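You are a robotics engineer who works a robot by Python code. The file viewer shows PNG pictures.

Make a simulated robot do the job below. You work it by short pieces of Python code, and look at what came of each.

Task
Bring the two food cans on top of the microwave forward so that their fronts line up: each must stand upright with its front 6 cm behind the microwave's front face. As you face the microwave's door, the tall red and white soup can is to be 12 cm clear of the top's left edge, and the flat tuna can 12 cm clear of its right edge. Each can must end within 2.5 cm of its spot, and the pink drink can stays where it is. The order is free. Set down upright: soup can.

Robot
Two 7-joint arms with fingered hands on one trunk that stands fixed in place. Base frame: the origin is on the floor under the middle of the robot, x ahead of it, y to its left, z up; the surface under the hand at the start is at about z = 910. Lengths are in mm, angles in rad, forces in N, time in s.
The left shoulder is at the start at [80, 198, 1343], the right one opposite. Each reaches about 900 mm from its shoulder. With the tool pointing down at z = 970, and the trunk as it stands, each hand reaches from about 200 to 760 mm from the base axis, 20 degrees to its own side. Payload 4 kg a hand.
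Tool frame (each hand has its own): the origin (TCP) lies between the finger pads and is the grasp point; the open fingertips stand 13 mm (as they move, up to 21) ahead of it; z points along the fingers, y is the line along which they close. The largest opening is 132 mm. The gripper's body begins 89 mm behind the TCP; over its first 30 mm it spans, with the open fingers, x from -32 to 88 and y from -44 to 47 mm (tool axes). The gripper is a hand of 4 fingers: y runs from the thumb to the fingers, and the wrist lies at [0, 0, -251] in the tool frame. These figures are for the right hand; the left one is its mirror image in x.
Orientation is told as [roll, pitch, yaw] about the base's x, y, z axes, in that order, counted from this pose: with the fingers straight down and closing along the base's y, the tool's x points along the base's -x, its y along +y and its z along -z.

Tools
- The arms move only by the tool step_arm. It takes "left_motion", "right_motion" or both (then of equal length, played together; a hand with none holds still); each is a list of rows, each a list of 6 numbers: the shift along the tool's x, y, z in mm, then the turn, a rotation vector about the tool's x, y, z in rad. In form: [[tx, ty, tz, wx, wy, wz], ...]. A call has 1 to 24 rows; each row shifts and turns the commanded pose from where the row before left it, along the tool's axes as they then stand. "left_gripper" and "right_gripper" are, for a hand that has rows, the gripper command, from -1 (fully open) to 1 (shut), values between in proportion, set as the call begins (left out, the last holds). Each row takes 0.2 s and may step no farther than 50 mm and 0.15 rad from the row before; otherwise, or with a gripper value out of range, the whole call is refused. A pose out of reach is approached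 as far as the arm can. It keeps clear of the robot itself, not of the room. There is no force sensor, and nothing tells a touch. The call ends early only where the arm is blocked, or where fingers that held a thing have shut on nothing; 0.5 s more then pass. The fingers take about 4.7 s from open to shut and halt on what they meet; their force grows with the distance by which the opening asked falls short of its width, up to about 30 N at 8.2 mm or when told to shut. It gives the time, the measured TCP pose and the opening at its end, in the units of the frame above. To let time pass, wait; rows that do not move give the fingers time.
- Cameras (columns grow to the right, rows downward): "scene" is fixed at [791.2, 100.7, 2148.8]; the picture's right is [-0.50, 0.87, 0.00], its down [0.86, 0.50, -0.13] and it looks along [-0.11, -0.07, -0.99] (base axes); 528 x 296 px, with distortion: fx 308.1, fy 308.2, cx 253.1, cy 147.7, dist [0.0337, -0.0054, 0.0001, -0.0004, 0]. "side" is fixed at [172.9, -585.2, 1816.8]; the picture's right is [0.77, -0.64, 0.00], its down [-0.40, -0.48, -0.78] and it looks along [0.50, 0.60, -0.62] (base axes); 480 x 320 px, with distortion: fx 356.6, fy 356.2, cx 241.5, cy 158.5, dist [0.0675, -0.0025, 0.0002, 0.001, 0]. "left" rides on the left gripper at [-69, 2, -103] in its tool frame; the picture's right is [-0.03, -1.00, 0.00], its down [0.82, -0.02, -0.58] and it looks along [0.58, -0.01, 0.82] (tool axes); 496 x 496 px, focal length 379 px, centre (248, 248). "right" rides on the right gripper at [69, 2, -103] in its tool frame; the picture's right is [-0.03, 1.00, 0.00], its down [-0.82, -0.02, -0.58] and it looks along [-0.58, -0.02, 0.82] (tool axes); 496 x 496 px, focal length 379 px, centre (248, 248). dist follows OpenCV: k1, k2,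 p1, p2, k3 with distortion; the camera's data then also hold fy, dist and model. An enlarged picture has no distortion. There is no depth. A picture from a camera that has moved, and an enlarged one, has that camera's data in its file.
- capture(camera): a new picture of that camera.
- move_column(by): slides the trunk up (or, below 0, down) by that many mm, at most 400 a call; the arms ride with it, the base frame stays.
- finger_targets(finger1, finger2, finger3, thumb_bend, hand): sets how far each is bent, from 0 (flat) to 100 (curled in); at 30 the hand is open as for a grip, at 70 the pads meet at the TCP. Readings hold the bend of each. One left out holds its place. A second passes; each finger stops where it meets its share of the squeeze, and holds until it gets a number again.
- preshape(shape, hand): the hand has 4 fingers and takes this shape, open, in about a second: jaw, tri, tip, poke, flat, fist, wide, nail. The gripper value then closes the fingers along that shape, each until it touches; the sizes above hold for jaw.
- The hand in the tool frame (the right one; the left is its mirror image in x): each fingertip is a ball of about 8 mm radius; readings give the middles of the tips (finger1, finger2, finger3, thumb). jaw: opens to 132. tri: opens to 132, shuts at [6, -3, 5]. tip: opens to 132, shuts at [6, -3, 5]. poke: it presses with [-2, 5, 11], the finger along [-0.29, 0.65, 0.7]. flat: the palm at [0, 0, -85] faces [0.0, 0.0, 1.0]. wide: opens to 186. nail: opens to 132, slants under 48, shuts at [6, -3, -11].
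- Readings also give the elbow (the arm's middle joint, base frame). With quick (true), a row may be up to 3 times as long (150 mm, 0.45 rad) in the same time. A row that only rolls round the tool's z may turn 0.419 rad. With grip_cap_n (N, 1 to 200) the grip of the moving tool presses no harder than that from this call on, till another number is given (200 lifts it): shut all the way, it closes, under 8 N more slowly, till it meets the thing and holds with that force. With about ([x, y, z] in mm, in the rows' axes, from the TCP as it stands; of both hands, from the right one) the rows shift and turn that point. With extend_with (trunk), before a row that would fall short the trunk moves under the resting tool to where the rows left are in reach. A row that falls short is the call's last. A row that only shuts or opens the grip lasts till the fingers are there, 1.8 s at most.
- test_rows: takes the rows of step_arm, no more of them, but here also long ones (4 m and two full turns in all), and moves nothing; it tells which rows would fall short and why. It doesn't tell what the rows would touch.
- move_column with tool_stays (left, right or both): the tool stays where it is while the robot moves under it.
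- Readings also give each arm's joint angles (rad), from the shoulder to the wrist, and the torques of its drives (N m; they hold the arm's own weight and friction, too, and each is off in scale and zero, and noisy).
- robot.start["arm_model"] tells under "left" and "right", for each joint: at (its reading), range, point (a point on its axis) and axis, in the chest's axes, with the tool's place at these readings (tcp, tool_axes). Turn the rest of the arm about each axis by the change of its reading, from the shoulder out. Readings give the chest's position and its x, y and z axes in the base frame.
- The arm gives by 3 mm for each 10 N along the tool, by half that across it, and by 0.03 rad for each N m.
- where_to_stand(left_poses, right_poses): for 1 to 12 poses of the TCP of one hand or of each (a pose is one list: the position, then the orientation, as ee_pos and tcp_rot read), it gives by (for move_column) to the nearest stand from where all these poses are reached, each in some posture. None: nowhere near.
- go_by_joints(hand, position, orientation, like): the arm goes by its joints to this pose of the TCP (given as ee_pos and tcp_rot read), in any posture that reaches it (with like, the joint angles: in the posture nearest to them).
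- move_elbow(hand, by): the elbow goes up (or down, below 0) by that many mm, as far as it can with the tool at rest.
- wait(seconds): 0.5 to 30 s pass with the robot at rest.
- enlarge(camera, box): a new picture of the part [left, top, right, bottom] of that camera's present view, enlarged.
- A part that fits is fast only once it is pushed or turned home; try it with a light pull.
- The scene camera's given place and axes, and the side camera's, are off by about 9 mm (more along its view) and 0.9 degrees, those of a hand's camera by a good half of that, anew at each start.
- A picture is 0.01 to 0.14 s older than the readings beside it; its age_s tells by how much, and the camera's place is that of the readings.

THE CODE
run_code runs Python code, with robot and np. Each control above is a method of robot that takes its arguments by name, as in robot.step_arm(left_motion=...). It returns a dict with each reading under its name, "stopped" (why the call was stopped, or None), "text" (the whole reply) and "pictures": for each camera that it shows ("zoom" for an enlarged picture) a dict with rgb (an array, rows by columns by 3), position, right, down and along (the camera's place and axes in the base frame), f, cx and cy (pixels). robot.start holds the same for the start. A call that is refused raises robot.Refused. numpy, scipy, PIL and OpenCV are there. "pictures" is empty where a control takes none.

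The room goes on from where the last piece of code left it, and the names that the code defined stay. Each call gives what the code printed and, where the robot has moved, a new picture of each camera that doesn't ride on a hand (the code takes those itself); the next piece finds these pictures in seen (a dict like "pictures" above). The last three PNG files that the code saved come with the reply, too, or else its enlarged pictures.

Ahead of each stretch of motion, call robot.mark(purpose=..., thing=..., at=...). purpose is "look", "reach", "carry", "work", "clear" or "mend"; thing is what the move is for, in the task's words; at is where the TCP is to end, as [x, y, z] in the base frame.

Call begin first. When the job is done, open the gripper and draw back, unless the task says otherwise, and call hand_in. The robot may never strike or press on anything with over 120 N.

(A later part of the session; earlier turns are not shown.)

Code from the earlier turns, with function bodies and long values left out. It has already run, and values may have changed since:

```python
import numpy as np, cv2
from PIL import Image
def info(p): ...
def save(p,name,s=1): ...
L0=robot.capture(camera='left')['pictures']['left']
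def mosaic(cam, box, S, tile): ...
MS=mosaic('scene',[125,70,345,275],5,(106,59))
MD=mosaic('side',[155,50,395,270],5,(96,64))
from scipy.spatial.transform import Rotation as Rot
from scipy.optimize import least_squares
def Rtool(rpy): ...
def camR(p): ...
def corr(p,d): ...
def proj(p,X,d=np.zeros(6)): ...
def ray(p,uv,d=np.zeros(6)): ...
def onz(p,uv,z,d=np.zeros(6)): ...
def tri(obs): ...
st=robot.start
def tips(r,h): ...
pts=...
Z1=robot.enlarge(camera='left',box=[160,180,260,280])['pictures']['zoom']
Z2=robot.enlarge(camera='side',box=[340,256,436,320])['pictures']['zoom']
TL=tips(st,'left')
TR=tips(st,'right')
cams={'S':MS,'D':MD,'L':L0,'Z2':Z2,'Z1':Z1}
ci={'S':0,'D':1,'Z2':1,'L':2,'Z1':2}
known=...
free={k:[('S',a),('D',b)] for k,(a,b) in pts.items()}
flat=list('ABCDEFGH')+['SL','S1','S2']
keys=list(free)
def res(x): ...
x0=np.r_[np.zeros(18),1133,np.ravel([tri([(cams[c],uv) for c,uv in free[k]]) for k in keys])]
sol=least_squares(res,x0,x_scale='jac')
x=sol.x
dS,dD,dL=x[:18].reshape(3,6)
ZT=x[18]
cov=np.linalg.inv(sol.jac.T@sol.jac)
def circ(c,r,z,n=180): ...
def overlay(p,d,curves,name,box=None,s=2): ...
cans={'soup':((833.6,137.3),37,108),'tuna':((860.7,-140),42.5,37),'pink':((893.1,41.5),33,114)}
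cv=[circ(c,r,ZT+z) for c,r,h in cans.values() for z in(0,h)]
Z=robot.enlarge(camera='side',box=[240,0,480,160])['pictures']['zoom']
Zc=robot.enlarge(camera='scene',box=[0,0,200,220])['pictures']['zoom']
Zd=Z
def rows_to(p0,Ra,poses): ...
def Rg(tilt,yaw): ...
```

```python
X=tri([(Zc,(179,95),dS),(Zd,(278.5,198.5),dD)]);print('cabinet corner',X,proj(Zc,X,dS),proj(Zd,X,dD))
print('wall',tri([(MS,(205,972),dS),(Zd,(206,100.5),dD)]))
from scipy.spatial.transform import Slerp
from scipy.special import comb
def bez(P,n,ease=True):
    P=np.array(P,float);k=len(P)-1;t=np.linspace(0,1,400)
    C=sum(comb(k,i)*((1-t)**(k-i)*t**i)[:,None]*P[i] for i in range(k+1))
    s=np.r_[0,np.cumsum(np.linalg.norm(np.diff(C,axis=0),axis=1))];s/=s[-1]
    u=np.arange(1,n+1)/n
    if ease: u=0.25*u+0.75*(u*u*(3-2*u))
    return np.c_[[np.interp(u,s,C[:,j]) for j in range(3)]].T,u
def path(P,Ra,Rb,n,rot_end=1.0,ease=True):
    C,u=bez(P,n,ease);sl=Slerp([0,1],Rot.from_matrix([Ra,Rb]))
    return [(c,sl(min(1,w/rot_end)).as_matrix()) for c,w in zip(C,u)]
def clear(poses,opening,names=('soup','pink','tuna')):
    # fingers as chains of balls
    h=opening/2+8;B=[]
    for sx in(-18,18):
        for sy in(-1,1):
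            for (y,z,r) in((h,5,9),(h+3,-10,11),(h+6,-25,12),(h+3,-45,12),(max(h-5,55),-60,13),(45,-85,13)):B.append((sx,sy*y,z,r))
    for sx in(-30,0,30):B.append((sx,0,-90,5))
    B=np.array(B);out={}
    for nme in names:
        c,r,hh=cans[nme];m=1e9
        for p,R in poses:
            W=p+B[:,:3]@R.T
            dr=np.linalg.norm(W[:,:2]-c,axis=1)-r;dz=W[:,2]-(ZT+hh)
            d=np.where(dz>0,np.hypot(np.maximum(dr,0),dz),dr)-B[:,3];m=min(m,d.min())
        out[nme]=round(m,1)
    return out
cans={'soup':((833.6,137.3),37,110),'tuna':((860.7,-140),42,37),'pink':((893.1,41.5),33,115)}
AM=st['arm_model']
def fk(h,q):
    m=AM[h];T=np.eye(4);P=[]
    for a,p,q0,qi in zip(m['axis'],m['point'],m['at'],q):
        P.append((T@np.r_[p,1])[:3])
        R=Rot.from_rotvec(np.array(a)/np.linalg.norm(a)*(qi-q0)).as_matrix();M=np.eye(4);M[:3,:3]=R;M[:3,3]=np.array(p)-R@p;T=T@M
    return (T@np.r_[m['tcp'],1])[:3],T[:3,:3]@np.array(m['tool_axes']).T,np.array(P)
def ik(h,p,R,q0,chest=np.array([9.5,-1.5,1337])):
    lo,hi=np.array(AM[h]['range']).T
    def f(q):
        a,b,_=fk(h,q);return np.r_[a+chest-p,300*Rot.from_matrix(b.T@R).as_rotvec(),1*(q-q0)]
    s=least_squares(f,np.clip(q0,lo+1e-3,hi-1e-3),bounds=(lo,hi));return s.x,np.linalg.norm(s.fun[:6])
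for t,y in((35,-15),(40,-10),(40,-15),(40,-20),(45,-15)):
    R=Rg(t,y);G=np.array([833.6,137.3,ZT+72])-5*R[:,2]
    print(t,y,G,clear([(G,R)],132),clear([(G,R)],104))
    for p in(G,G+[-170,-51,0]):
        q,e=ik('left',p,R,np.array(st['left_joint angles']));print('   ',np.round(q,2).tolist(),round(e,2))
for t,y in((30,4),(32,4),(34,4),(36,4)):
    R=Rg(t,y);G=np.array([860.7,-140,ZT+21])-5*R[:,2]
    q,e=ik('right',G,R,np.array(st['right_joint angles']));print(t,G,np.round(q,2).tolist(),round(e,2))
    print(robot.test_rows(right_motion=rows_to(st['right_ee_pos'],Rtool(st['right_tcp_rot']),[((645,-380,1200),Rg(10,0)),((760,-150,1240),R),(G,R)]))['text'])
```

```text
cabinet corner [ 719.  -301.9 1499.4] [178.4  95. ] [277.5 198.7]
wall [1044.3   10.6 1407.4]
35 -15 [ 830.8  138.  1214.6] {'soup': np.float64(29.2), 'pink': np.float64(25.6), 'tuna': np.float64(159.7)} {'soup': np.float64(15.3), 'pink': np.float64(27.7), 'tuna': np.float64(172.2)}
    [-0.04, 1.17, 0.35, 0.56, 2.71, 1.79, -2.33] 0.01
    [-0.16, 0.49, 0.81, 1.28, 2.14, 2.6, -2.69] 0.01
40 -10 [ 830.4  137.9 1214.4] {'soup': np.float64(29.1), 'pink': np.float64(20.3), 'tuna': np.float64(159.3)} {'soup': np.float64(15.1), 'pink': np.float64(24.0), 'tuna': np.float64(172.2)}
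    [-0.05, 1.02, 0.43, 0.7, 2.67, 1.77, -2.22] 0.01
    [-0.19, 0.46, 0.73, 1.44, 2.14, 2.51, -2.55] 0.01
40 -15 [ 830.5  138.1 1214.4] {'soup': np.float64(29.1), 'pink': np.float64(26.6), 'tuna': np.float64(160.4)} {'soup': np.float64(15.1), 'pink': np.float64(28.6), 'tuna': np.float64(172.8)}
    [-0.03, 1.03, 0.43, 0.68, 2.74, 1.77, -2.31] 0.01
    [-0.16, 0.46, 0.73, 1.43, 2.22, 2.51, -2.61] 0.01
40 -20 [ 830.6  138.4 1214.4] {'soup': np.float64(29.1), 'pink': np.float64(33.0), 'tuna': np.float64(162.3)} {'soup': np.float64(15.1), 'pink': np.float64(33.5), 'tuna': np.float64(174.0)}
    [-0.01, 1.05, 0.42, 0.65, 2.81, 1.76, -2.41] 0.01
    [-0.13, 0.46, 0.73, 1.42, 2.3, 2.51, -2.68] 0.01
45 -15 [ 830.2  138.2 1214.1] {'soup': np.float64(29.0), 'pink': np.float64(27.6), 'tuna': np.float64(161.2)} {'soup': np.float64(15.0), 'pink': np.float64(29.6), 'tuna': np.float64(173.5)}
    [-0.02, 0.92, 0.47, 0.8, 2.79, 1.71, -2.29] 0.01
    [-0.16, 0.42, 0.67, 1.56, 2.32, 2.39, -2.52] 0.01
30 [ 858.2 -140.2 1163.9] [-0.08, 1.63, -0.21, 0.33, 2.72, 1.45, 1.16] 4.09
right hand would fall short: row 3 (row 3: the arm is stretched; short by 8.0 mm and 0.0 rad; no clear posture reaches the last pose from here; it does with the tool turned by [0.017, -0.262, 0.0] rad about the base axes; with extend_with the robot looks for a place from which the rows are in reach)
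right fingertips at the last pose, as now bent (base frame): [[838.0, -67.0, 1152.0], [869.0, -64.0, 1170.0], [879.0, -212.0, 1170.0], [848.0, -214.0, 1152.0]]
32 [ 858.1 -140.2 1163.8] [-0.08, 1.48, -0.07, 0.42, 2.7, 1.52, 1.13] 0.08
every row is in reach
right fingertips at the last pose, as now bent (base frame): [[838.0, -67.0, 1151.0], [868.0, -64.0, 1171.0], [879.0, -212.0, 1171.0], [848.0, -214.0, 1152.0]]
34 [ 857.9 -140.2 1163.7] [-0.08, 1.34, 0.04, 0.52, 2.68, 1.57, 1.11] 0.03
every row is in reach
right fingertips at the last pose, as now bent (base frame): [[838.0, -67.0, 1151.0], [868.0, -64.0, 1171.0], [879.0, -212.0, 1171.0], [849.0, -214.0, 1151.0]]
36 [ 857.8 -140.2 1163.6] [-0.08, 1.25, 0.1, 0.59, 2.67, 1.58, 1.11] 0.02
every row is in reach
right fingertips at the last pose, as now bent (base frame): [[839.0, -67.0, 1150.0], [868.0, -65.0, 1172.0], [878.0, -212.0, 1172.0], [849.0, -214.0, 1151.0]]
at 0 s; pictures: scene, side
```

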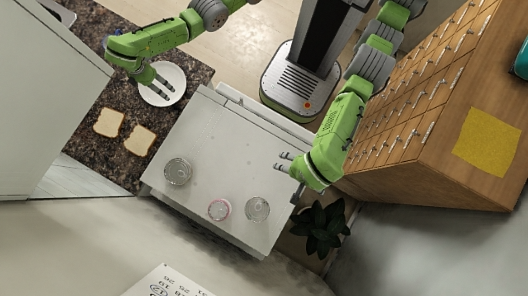

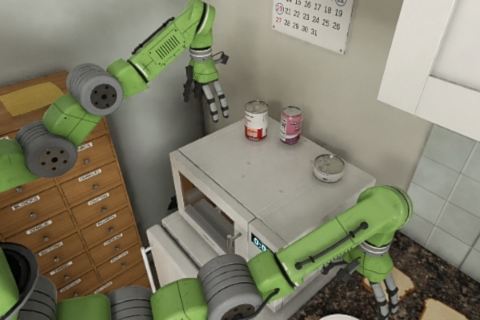

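```python
cur={h:(np.array(st[h+'_ee_pos']),Rtool(st[h+'_tcp_rot'])) for h in('left','right')}
def go(h,poses,grip=None,**kw):
    global last
    rows=rows_to(*cur[h],poses)
    t=robot.test_rows(**{h+'_motion':rows})['text']
    assert t.startswith('every row'),t
    a={h+'_motion':rows}
    if grip is not None:a[h+'_gripper']=grip
    r=robot.step_arm(**a,**kw);last=r
    cur[h]=(np.array(poses[-1][0],float),poses[-1][1])
    print('stopped',r['stopped'],'cmd',cur[h][0],{k:r[k] for k in r if k.startswith(h) or k in('clock','chest position')})
    return r
RS=Rg(40,-13);GS=np.array([833.6,137.3,ZT+72])-5*RS[:,2]
fw=np.array([np.cos(np.radians(-13)),np.sin(np.radians(-13)),0])
PS=GS-62*fw+[0,0,36]
poses=path([cur['left'][0],PS-40*fw+[0,0,20],PS],cur['left'][1],RS,9)
print(clear(poses,112),clear(path([PS,GS],RS,RS,6),112))
robot.mark(purpose='reach',thing='soup can',at=GS.tolist())
r=go('left',poses,grip=-0.7)
L1=robot.capture(camera='left')['pictures']['left']
cv=[circ(c,rr,ZT+z) for c,rr,h in cans.values() for z in(0,h)]
overlay(L1,dL,cv,'L1.png')
```

```text
{'soup': np.float64(35.2), 'pink': np.float64(86.8), 'tuna': np.float64(207.8)} {'soup': np.float64(18.1), 'pink': np.float64(25.6), 'tuna': np.float64(168.9)}
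stopped None cmd [ 770.1  152.  1250.4] {'clock': 3.0, 'left_ee_pos': [767.4, 153.8, 1251.9], 'left_tcp_rot': [0.0, -0.695, -0.223], 'left_opening': 111.4, 'left_shape': 'jaw', 'left_bend': [36.0, 36.0, 36.0, 37.0], 'left_fingertips': [[-18.3, 63.9, 5.1], [18.4, 64.4, 6.1], [18.4, -63.9, 5.7], [-18.0, -63.8, 4.3]], 'left_joint angles': [-0.014, 0.782, 0.77, 0.82, 2.574, 2.075, -2.419], 'left_joint torques': [0.5, 18.58, 11.37, 5.62, 0.0, -0.22, -0.06], 'left_elbow': [364.7, 197.3, 1250.5], "left joints allow a turn about the tool's z of": [0.524, -5.411], 'chest position': [4.0, -0.8, 1339.3]}
at 3 s; pictures: scene, side, L1.png
```

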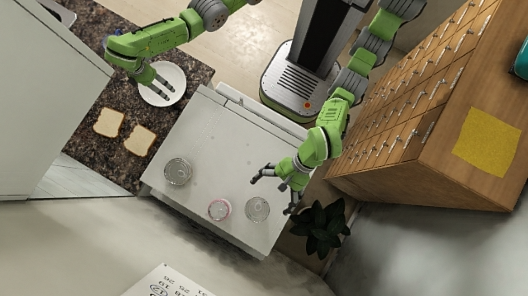

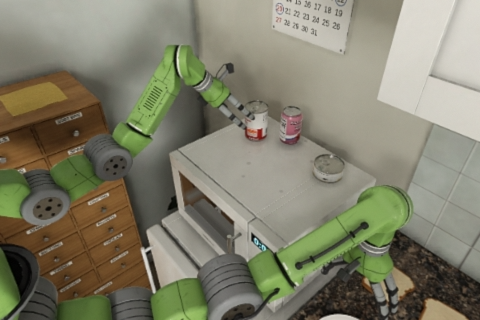

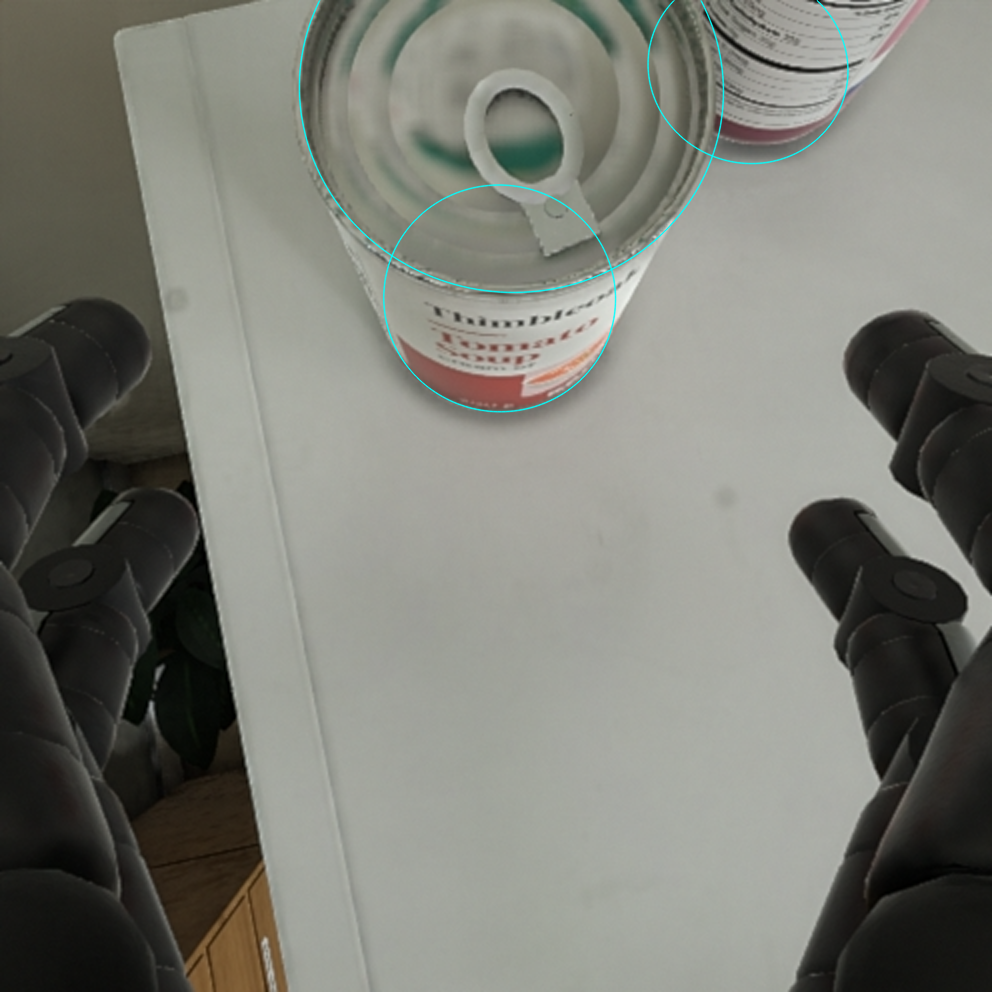

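```python
offL=np.array([1.5,-1,-1.])
r=go('left',path([cur['left'][0],GS+offL],RS,RS,5))
L2=robot.capture(camera='left')['pictures']['left'];overlay(L2,dL,cv[:2],'L2.png')
save(robot.enlarge(camera='scene',box=[195,165,320,240])['pictures']['zoom'],'a.png',2)
save(robot.enlarge(camera='side',box=[200,70,320,150])['pictures']['zoom'],'b.png',2)
```

```text
stopped None cmd [ 832.   137.  1213.4] {'clock': 4.4, 'left_ee_pos': [829.9, 138.2, 1213.2], 'left_tcp_rot': [0.006, -0.699, -0.235], 'left_opening': 111.4, 'left_shape': 'jaw', 'left_bend': [36.0, 36.0, 36.0, 37.0], 'left_fingertips': [[-18.3, 63.9, 5.1], [18.4, 64.4, 6.1], [18.4, -63.9, 5.7], [-18.0, -63.8, 4.3]], 'left_joint angles': [-0.037, 1.004, 0.485, 0.663, 2.721, 1.758, -2.279], 'left_joint torques': [0.34, 20.75, 12.46, 6.74, 0.07, -0.47, -0.05], 'left_elbow': [390.4, 185.6, 1269.8], "left joints allow a turn about the tool's z of": [0.698, -5.236], 'chest position': [4.5, -1.0, 1339.3]}
at 4 s; pictures: scene, side, L2.png, a.png, b.png
```

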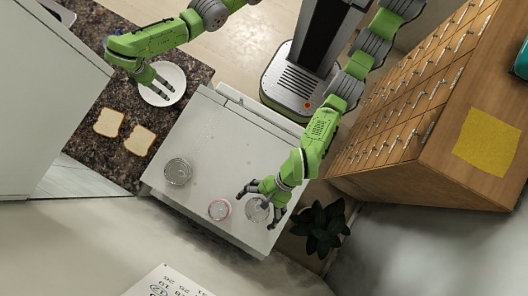

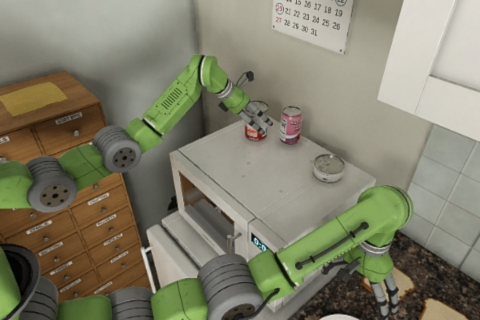

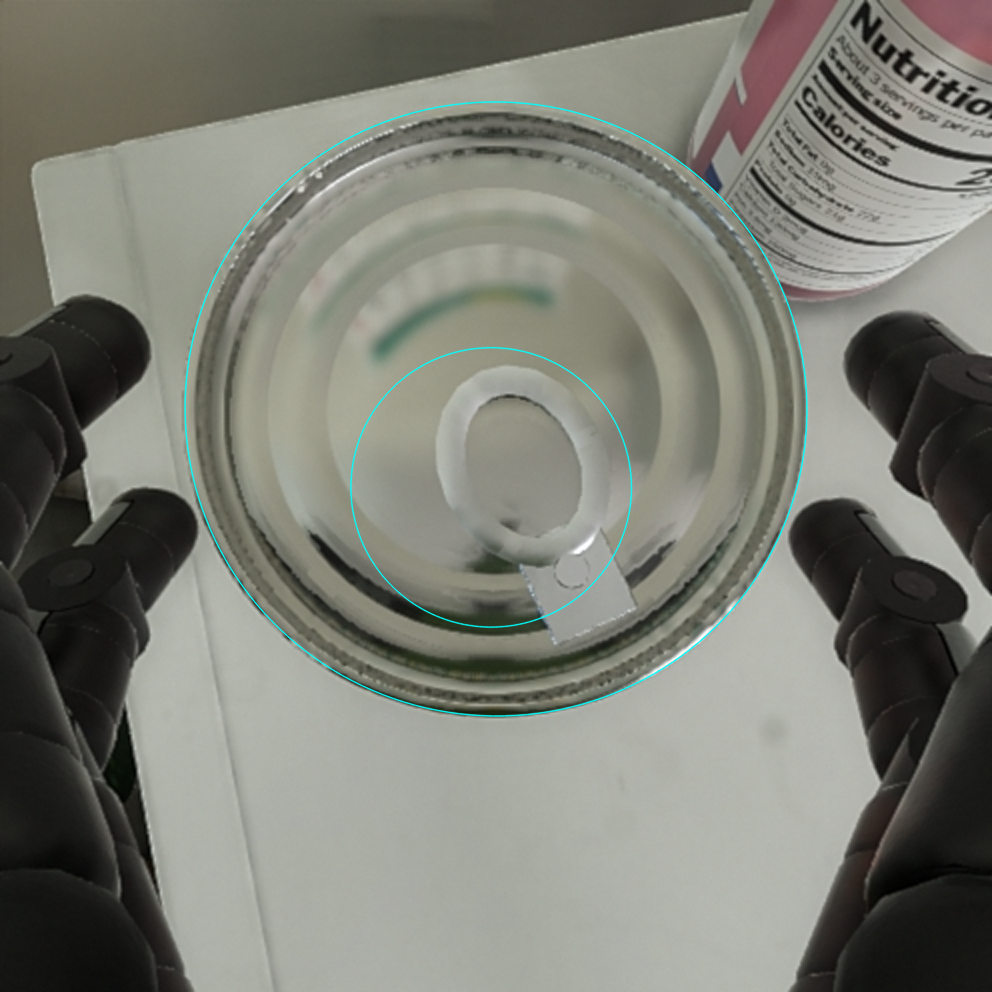

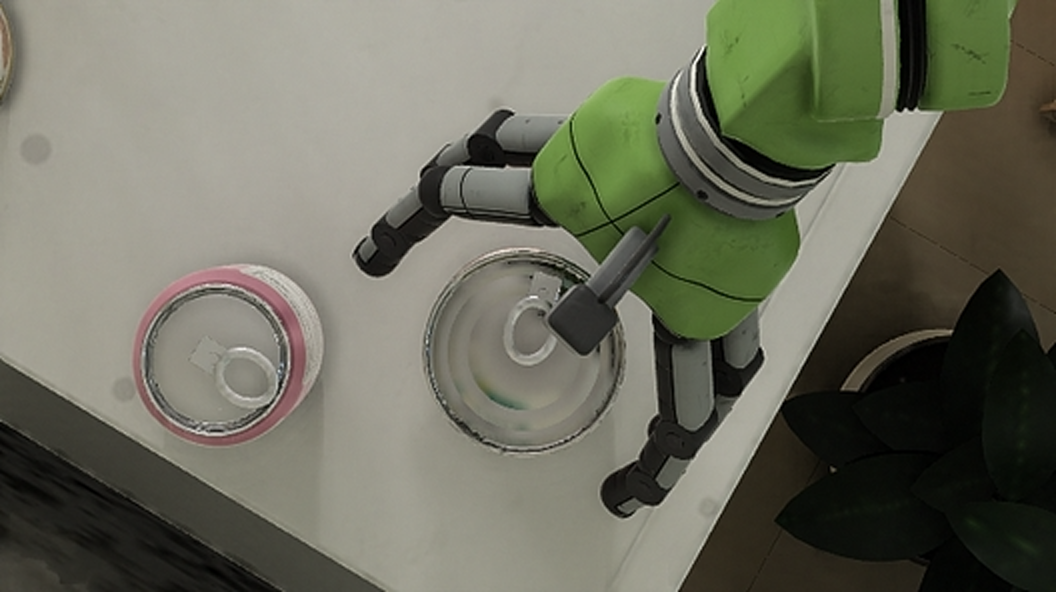

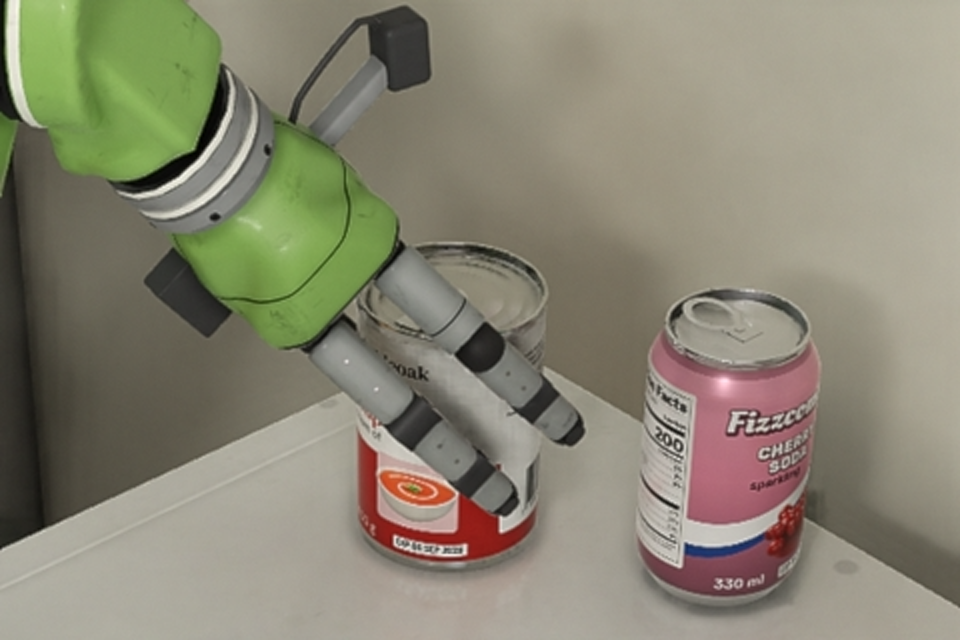

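```python
def grip(h,v,**kw):
    global last
    r=robot.step_arm(**{h+'_motion':[[0]*6],h+'_gripper':v},**kw);last=r
    print('stopped',r['stopped'],{k:r[k] for k in r if k.startswith(h) or k=='clock'});return r
rg=grip('left',1)
L3=robot.capture(camera='left')['pictures']['left'];overlay(L3,dL,cv[:2],'L3.png')
overlay(robot.enlarge(camera='scene',box=[195,165,320,240])['pictures']['zoom'],dS,cv,'a.png')
overlay(robot.enlarge(camera='side',box=[200,70,320,150])['pictures']['zoom'],dD,cv,'b.png')
```

```text
stopped None {'clock': 7.4, 'left_ee_pos': [830.0, 139.4, 1212.6], 'left_tcp_rot': [0.01, -0.698, -0.237], 'left_opening': 62.1, 'left_shape': 'jaw', 'left_bend': [51.0, 52.0, 52.0, 50.0], 'left_fingertips': [[-17.4, 40.4, 5.4], [18.4, 39.1, 5.0], [17.4, -39.8, 4.5], [-19.8, -39.2, 5.4]], 'left_joint angles': [-0.037, 1.004, 0.485, 0.663, 2.717, 1.761, -2.283], 'left_joint torques': [-0.03, 22.1, 12.58, 6.41, 0.2, -0.45, -0.03], 'left_elbow': [390.4, 185.6, 1269.8], "left joints allow a turn about the tool's z of": [0.698, -5.236]}
at 7 s; pictures: scene, side, L3.png, a.png, b.png
```

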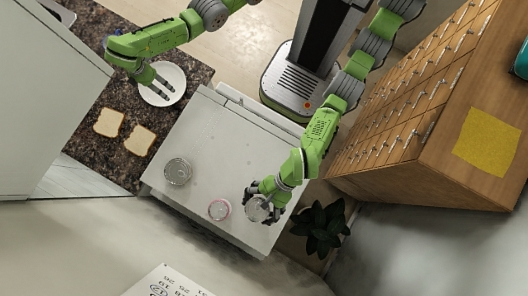

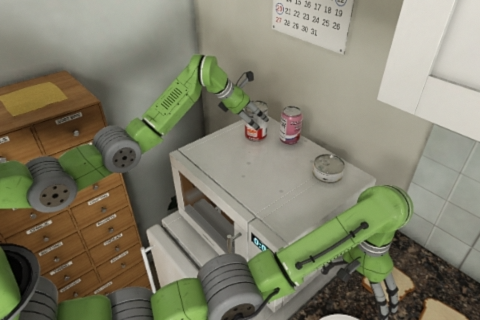

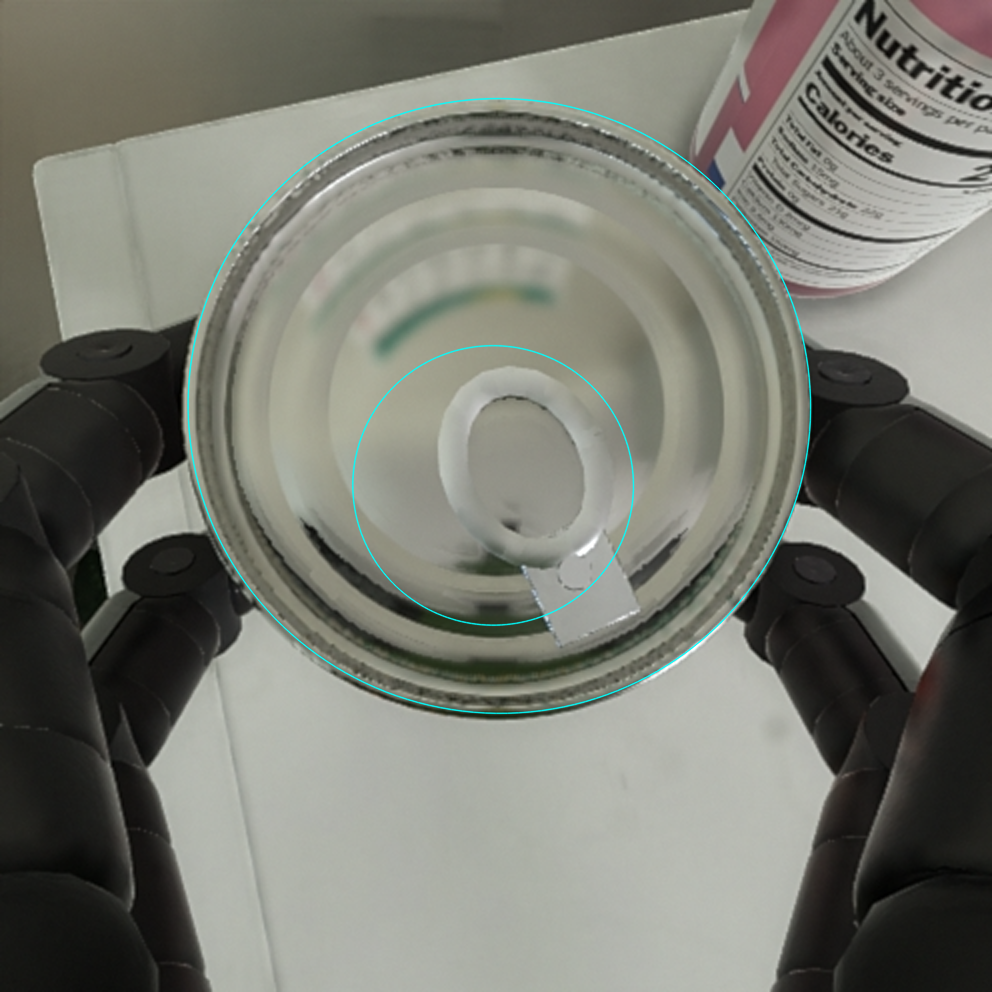

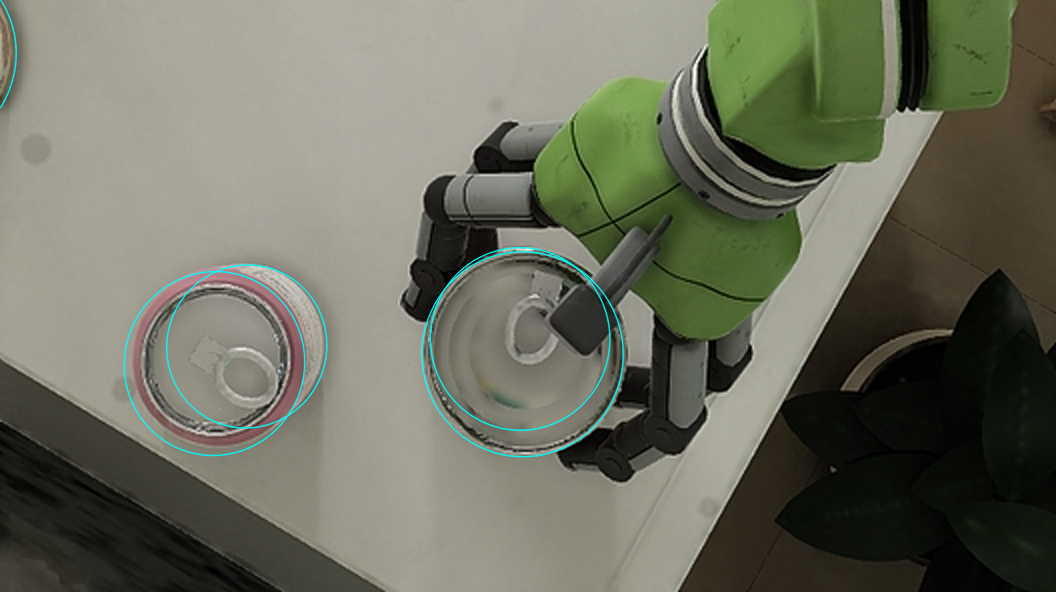

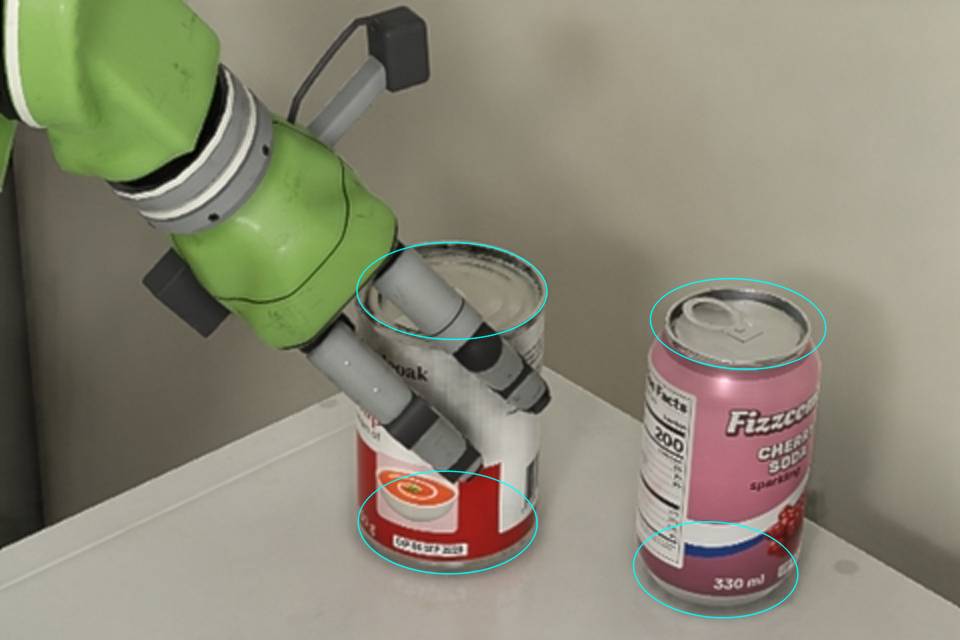

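```python
XF,YL,YR=566.5,243,-241.5
TS=np.array([XF+60+37,YL-120-37]);TT=np.array([XF+60+42,YR+120+42])
g0=cur['left'][0].copy();dlt=np.r_[TS-cans['soup'][0],0];ES=g0+dlt
robot.mark(purpose='carry',thing='soup can',at=(GS+dlt).tolist())
poses=path([g0,g0+[0,0,45],ES+[0,0,50],ES+[0,0,14]],RS,RS,13)
r=go('left',poses)
cvS=[circ(TS,37,ZT+14+z) for z in(0,110)]
L4=robot.capture(camera='left')['pictures']['left'];overlay(L4,dL,cvS,'L4.png')
overlay(robot.enlarge(camera='scene',box=[200,115,325,190])['pictures']['zoom'],dS,cvS,'a.png')
overlay(robot.enlarge(camera='side',box=[160,100,280,180])['pictures']['zoom'],dD,cvS,'b.png')
```

```text
stopped stopped in row 13 (left hand): the held thing left the tool; the commanded pose is now the measured one cmd [ 661.9   85.7 1227.4] {'clock': 11.3, 'left_ee_pos': [658.5, 87.6, 1238.6], 'left_tcp_rot': [0.008, -0.708, -0.237], 'left_opening': 43.0, 'left_shape': 'jaw', 'left_bend': [70.0, 69.0, 69.0, 45.0], 'left_fingertips': [[-17.7, 7.4, 5.9], [18.3, 10.3, 5.2], [17.7, -9.5, 5.0], [-18.3, -52.7, 6.1]], 'left_joint angles': [-0.173, 0.318, 1.133, 1.114, 2.3, 2.351, -2.485], 'left_joint torques': [0.52, 10.41, 7.44, 2.32, -0.2, -0.06, -0.12], 'left_elbow': [301.6, 160.3, 1194.8], "left joints allow a turn about the tool's z of": [0.698, -5.76], 'chest position': [3.5, -0.4, 1338.9]}
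at 12 s; pictures: scene, side, L4.png, a.png, b.png
```

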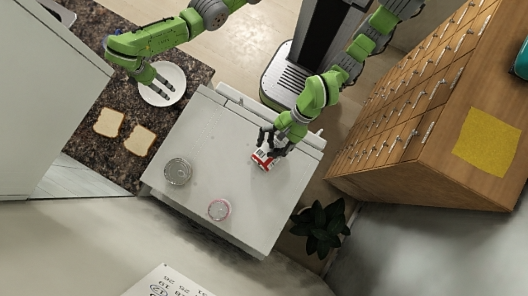

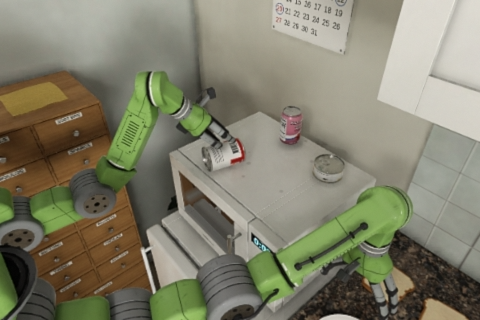

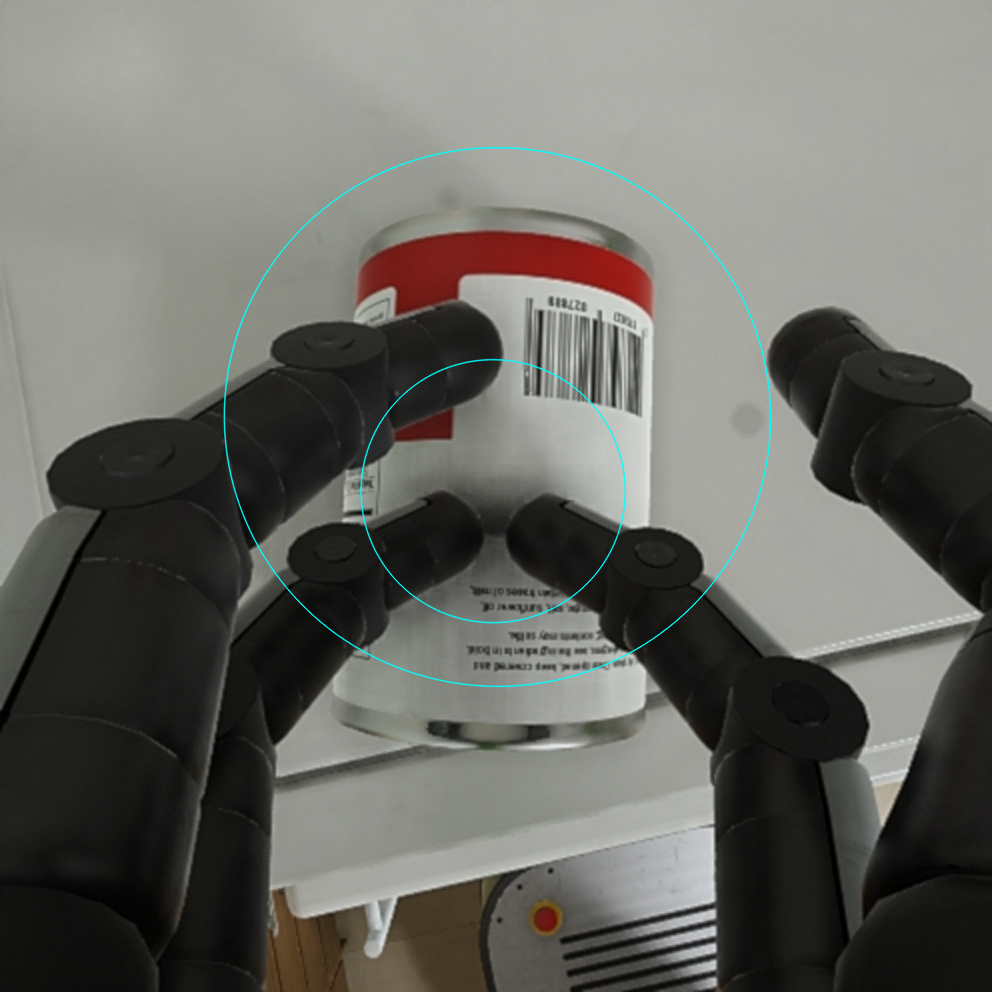

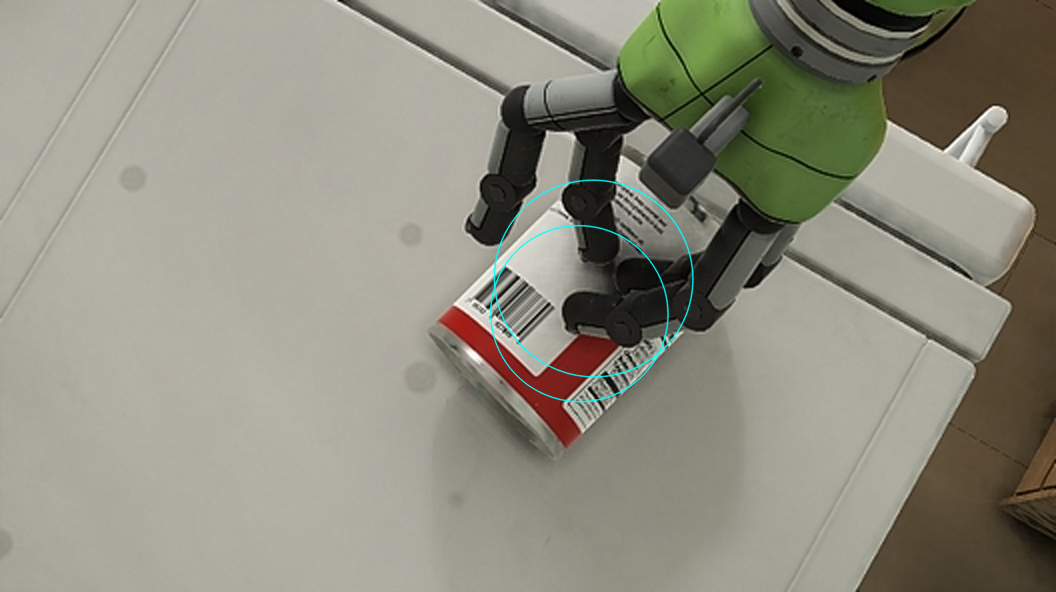

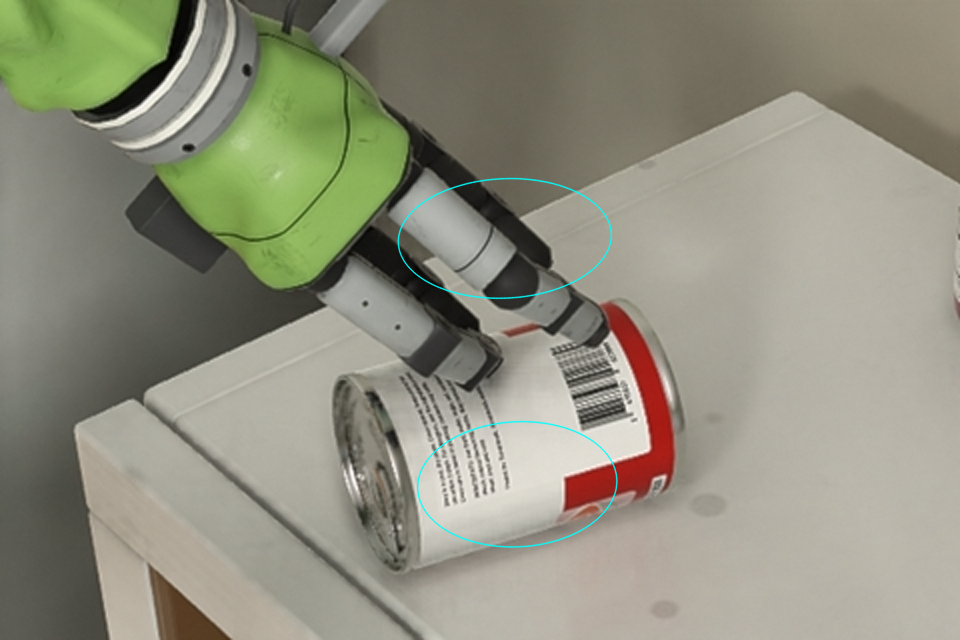

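```python
print(r['text'])
c=robot.capture(camera='left');print(c['text']);L5=c['pictures']['left'];save(L5,'L5.png',2)
A5=robot.enlarge(camera='scene',box=[215,125,321,184])['pictures']['zoom'];save(A5,'a.png',2)
B5=robot.enlarge(camera='side',box=[175,120,271,184])['pictures']['zoom'];save(B5,'b.png',2)
```

```text
clock: 11.3
left_ee_pos: [658.5, 87.6, 1238.6]
left_tcp_rot: [0.008, -0.708, -0.237]
left_opening: 43.0
left_shape: jaw
left_bend: [70.0, 69.0, 69.0, 45.0]
left_fingertips: [[-17.7, 7.4, 5.9], [18.3, 10.3, 5.2], [17.7, -9.5, 5.0], [-18.3, -52.7, 6.1]]
left_joint angles: [-0.173, 0.318, 1.133, 1.114, 2.3, 2.351, -2.485]
left_joint torques: [0.52, 10.41, 7.44, 2.32, -0.2, -0.06, -0.12]
left_elbow: [301.6, 160.3, 1194.8]
right_ee_pos: [644.4, -403.3, 1102.4]
right_tcp_rot: [0.003, 0.003, -0.001]
right_opening: 131.9
right_shape: jaw
right_bend: [30.0, 30.0, 30.0, 30.0]
right_fingertips: [[18.6, 73.2, 4.8], [-18.6, 74.2, 5.5], [-18.3, -74.0, 4.7], [18.2, -73.7, 5.6]]
right_joint angles: [0.351, 0.946, 0.51, 0.565, 1.981, 2.716, 0.059]
right_joint torques: [0.65, 18.96, 13.07, 4.11, -0.1, -0.13, -0.08]
right_elbow: [368.9, -303.3, 1259.1]
left joints allow a turn about the tool's z of: [0.698, -5.76]
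trunk travel left (down, up): [-749.0, 91.0]
chest position: [3.5, -0.4, 1338.9]
chest axes: [[1.0, 0.0, -0.0027], [0.0, 1.0, 0.0011], [0.0027, -0.0011, 1.0]]
stopped in row 13 (left hand): the held thing left the tool; the commanded pose is now the measured one
taken
at 14 s; pictures: L5.png, a.png, b.png
```

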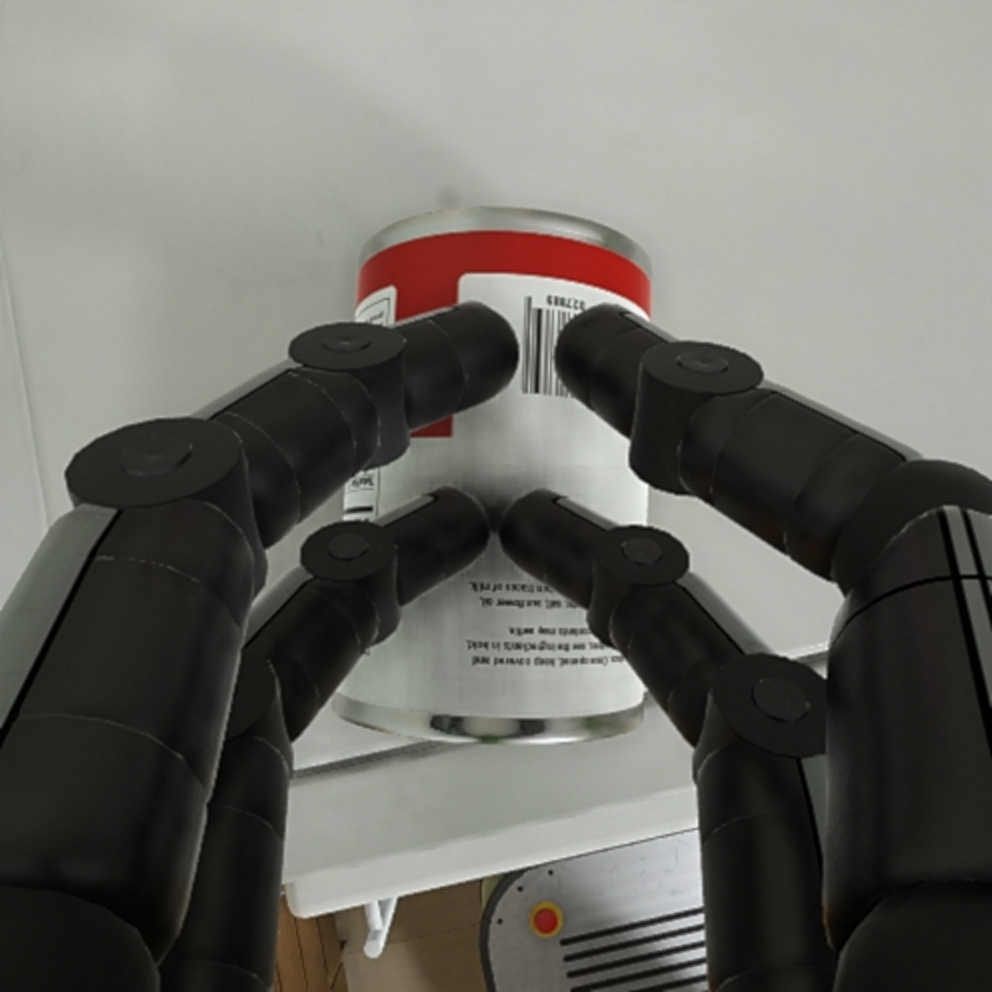

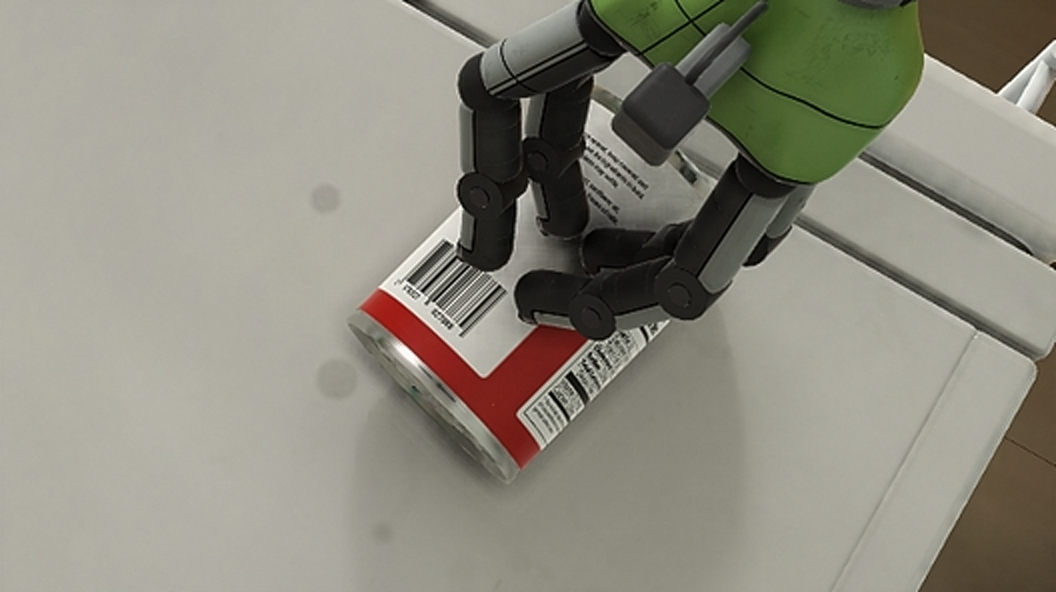

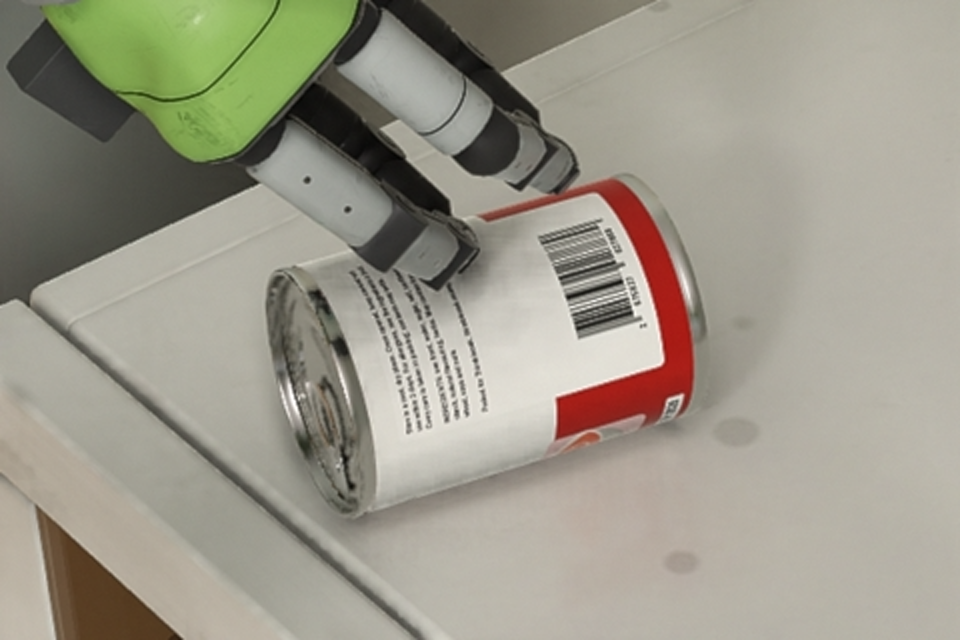

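```python
def cyl(c,a,r=37,h=110):
    a=np.array(a,float);a/=np.linalg.norm(a);u=np.cross(a,[0.01,0.02,1]if abs(a[2])<.9 else [1,0,0]);u/=np.linalg.norm(u);v=np.cross(a,u)
    t=np.linspace(0,2*np.pi,180)[:,None]
    return [np.array(c)+s*h/2*a+r*(np.cos(t)*u+np.sin(t)*v) for s in(-1,1)]
def dist_curve(p,d,C,uv):
    q=proj(p,C,d);A=q[:-1];B=q[1:];e=B-A
    t=np.clip(((uv-A)*e).sum(1)/(e*e).sum(1),0,1);return np.linalg.norm(A+t[:,None]*e-uv,axis=1).min()
obs=[(A5,dS,1,[(347,320),(512,483),(420,420)]),(A5,dS,0,[(598,88),(680,150),(712,182)]),
(B5,dD,0,[(272,272),(266,320),(290,425),(350,517),(365,460),(335,335)]),(B5,dD,1,[(625,174),(680,240),(706,330)]),
(L5,dL,1,[(500,208),(400,226),(620,234)]),(L5,dL,0,[(500,743),(390,729),(620,733)])]
def f(x):
    C=cyl([x[0],x[1],ZT+37],[np.cos(x[2]),np.sin(x[2]),0])
    return [dist_curve(p,d,C[k],np.array(uv)/2) for p,d,k,l in obs for uv in l]
s=least_squares(f,[657,93,-.26],x_scale=[1,1,.01]);print(s.x[:2],np.degrees(s.x[2]),s.fun)
CL=np.r_[s.x[:2],ZT+37];yawC=np.degrees(s.x[2]);aC=np.array([np.cos(s.x[2]),np.sin(s.x[2]),0])
C=cyl(CL,aC);overlay(A5,dS,C,'a.png');overlay(B5,dD,C,'b.png');overlay(L5,dL,C,'L5.png')
cur['left']=(np.array(r['left_ee_pos']),Rtool(r['left_tcp_rot']))
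G2=CL-8*aC;G2[2]=ZT+19
q=np.array(r['left_joint angles'])
for u in np.linspace(0,1,7):
    q,e=ik('left',np.r_[G2[:2],1265],Rg(40*(1-u),-13+(yawC+180+13)*u),q);print(np.round(q,2).tolist(),round(e,1))
q,e=ik('left',G2,Rg(0,yawC+180),q);print('G',np.round(q,2).tolist(),round(e,1));qG=q
for yf in(20,35):
    q=qG
    for u in np.linspace(0,1,9):
        R=Rg(90*u**1.3,yawC+180+(yf-yawC-180)*u);c=np.r_[G2[:2]*(1-u)+TS*u,ZT+95]
        q,e=ik('left',c+30*R[:,2],R,q);print(yf,np.round(q,2).tolist(),round(e,1),fk('left',q)[2][[3,5]].ravel()+np.tile([9.5,-1.5,1337],2))
```

```text
[661.6  86.3] -13.840356473952848 [2.7 1.6 3.5 0.1 1.  1.6 1.7 0.3 0.4 1.6 2.1 4.5 0.7 1.5 1.7 0.2 1.6 0.5
 0.3 1.5 0.2]
[-0.17, 0.37, 1.19, 1.03, 2.24, 2.44, -2.54] 0.0
[-0.33, 0.54, 1.19, 0.75, 1.74, 2.59, -2.23] 0.0
[-0.37, 0.86, 1.04, 0.38, 1.4, 2.81, -1.92] 0.0
[-0.34, 1.25, 0.76, 0.04, 1.45, 2.86, -1.38] 0.0
[-0.27, 1.6, 0.31, 0.03, 1.62, 2.86, -0.83] 2.4
[-0.21, 1.59, 0.33, 0.03, 1.78, 2.86, -0.3] 3.6
[-0.19, 1.32, 0.71, 0.03, 1.84, 2.86, 0.22] 4.2
G [-0.19, 0.92, 0.83, 0.3, 1.9, 2.81, 0.27] 0.0
20 [-0.19, 1.06, 0.84, 0.15, 1.86, 2.85, 0.24] 0.0 [ 372.4  142.  1344.2  654.    88.3 1455. ]
20 [-0.2, 1.25, 0.66, 0.03, 1.86, 2.8, -0.04] 0.0 [ 383.8  135.4 1375.4  674.9   75.6 1453.7]
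20 [-0.25, 1.52, 0.27, 0.03, 1.75, 2.78, -0.34] 0.0 [ 397.6  118.1 1403.2  692.6   44.  1447.5]
20 [-0.31, 1.72, -0.13, 0.2, 1.51, 2.81, -0.7] 0.1 [ 400.9   94.1 1402.7  691.7   -0.2 1433.9]
20 [-0.39, 1.95, -0.38, 0.03, 1.66, 2.37, -0.54] 0.0 [ 383.    72.8 1436.4  665.9  -44.6 1411.4]
20 [-0.47, 1.95, -0.45, 0.03, 1.54, 2.18, -0.61] 24.9 [ 374.7   50.2 1425.3  646.   -86.7 1379.4]
20 [-0.53, 1.89, -0.45, 0.03, 1.42, 1.98, -0.59] 67.2 [ 370.    30.7 1403.4  629.6 -119.9 1337.4]
20 [-0.57, 1.79, -0.45, 0.03, 1.26, 1.74, -0.43] 117.6 [ 367.4   17.2 1371.5  614.5 -139.2 1277. ]
20 [-0.56, 1.62, -0.45, 0.03, 0.89, 1.54, -0.02] 163.8 [ 369.7   19.  1314.8  601.1 -124.9 1172.8]
35 [-0.19, 1.06, 0.84, 0.15, 1.86, 2.85, 0.24] 0.0 [ 372.4  142.  1344.2  654.    88.3 1455. ]
35 [-0.2, 1.25, 0.65, 0.03, 1.87, 2.8, -0.01] 0.0 [ 384.1  135.7 1375.6  675.3   76.3 1453.7]
35 [-0.24, 1.57, 0.21, 0.03, 1.79, 2.75, -0.25] 0.0 [ 399.3  119.3 1408.4  695.3   46.5 1447.5]
35 [-0.3, 1.77, -0.21, 0.22, 1.49, 2.86, -0.65] 5.5 [ 401.7   97.1 1405.   693.5    5.3 1433.9]
35 [-0.38, 1.71, -0.21, 0.27, 1.24, 2.86, -0.95] 2.0 [ 396.3   72.  1385.2  680.6  -41.8 1411.4]
35 [-0.46, 1.95, -0.45, 0.03, 1.49, 2.3, -0.58] 4.7 [ 376.1   53.  1425.1  648.7  -81.2 1379.1]
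35 [-0.52, 1.88, -0.45, 0.03, 1.35, 2.13, -0.58] 38.0 [ 371.2   32.5 1402.7  631.6 -116.5 1336.1]
35 [-0.56, 1.79, -0.45, 0.03, 1.19, 1.94, -0.47] 79.9 [ 367.7   17.8 1372.6  615.3 -138.4 1279.2]
35 [-0.57, 1.66, -0.45, 0.03, 0.93, 1.76, -0.2] 121.0 [ 367.3   14.1 1328.5  601.  -136.5 1197.6]
at 14 s; pictures: a.png, b.png, L5.png
```

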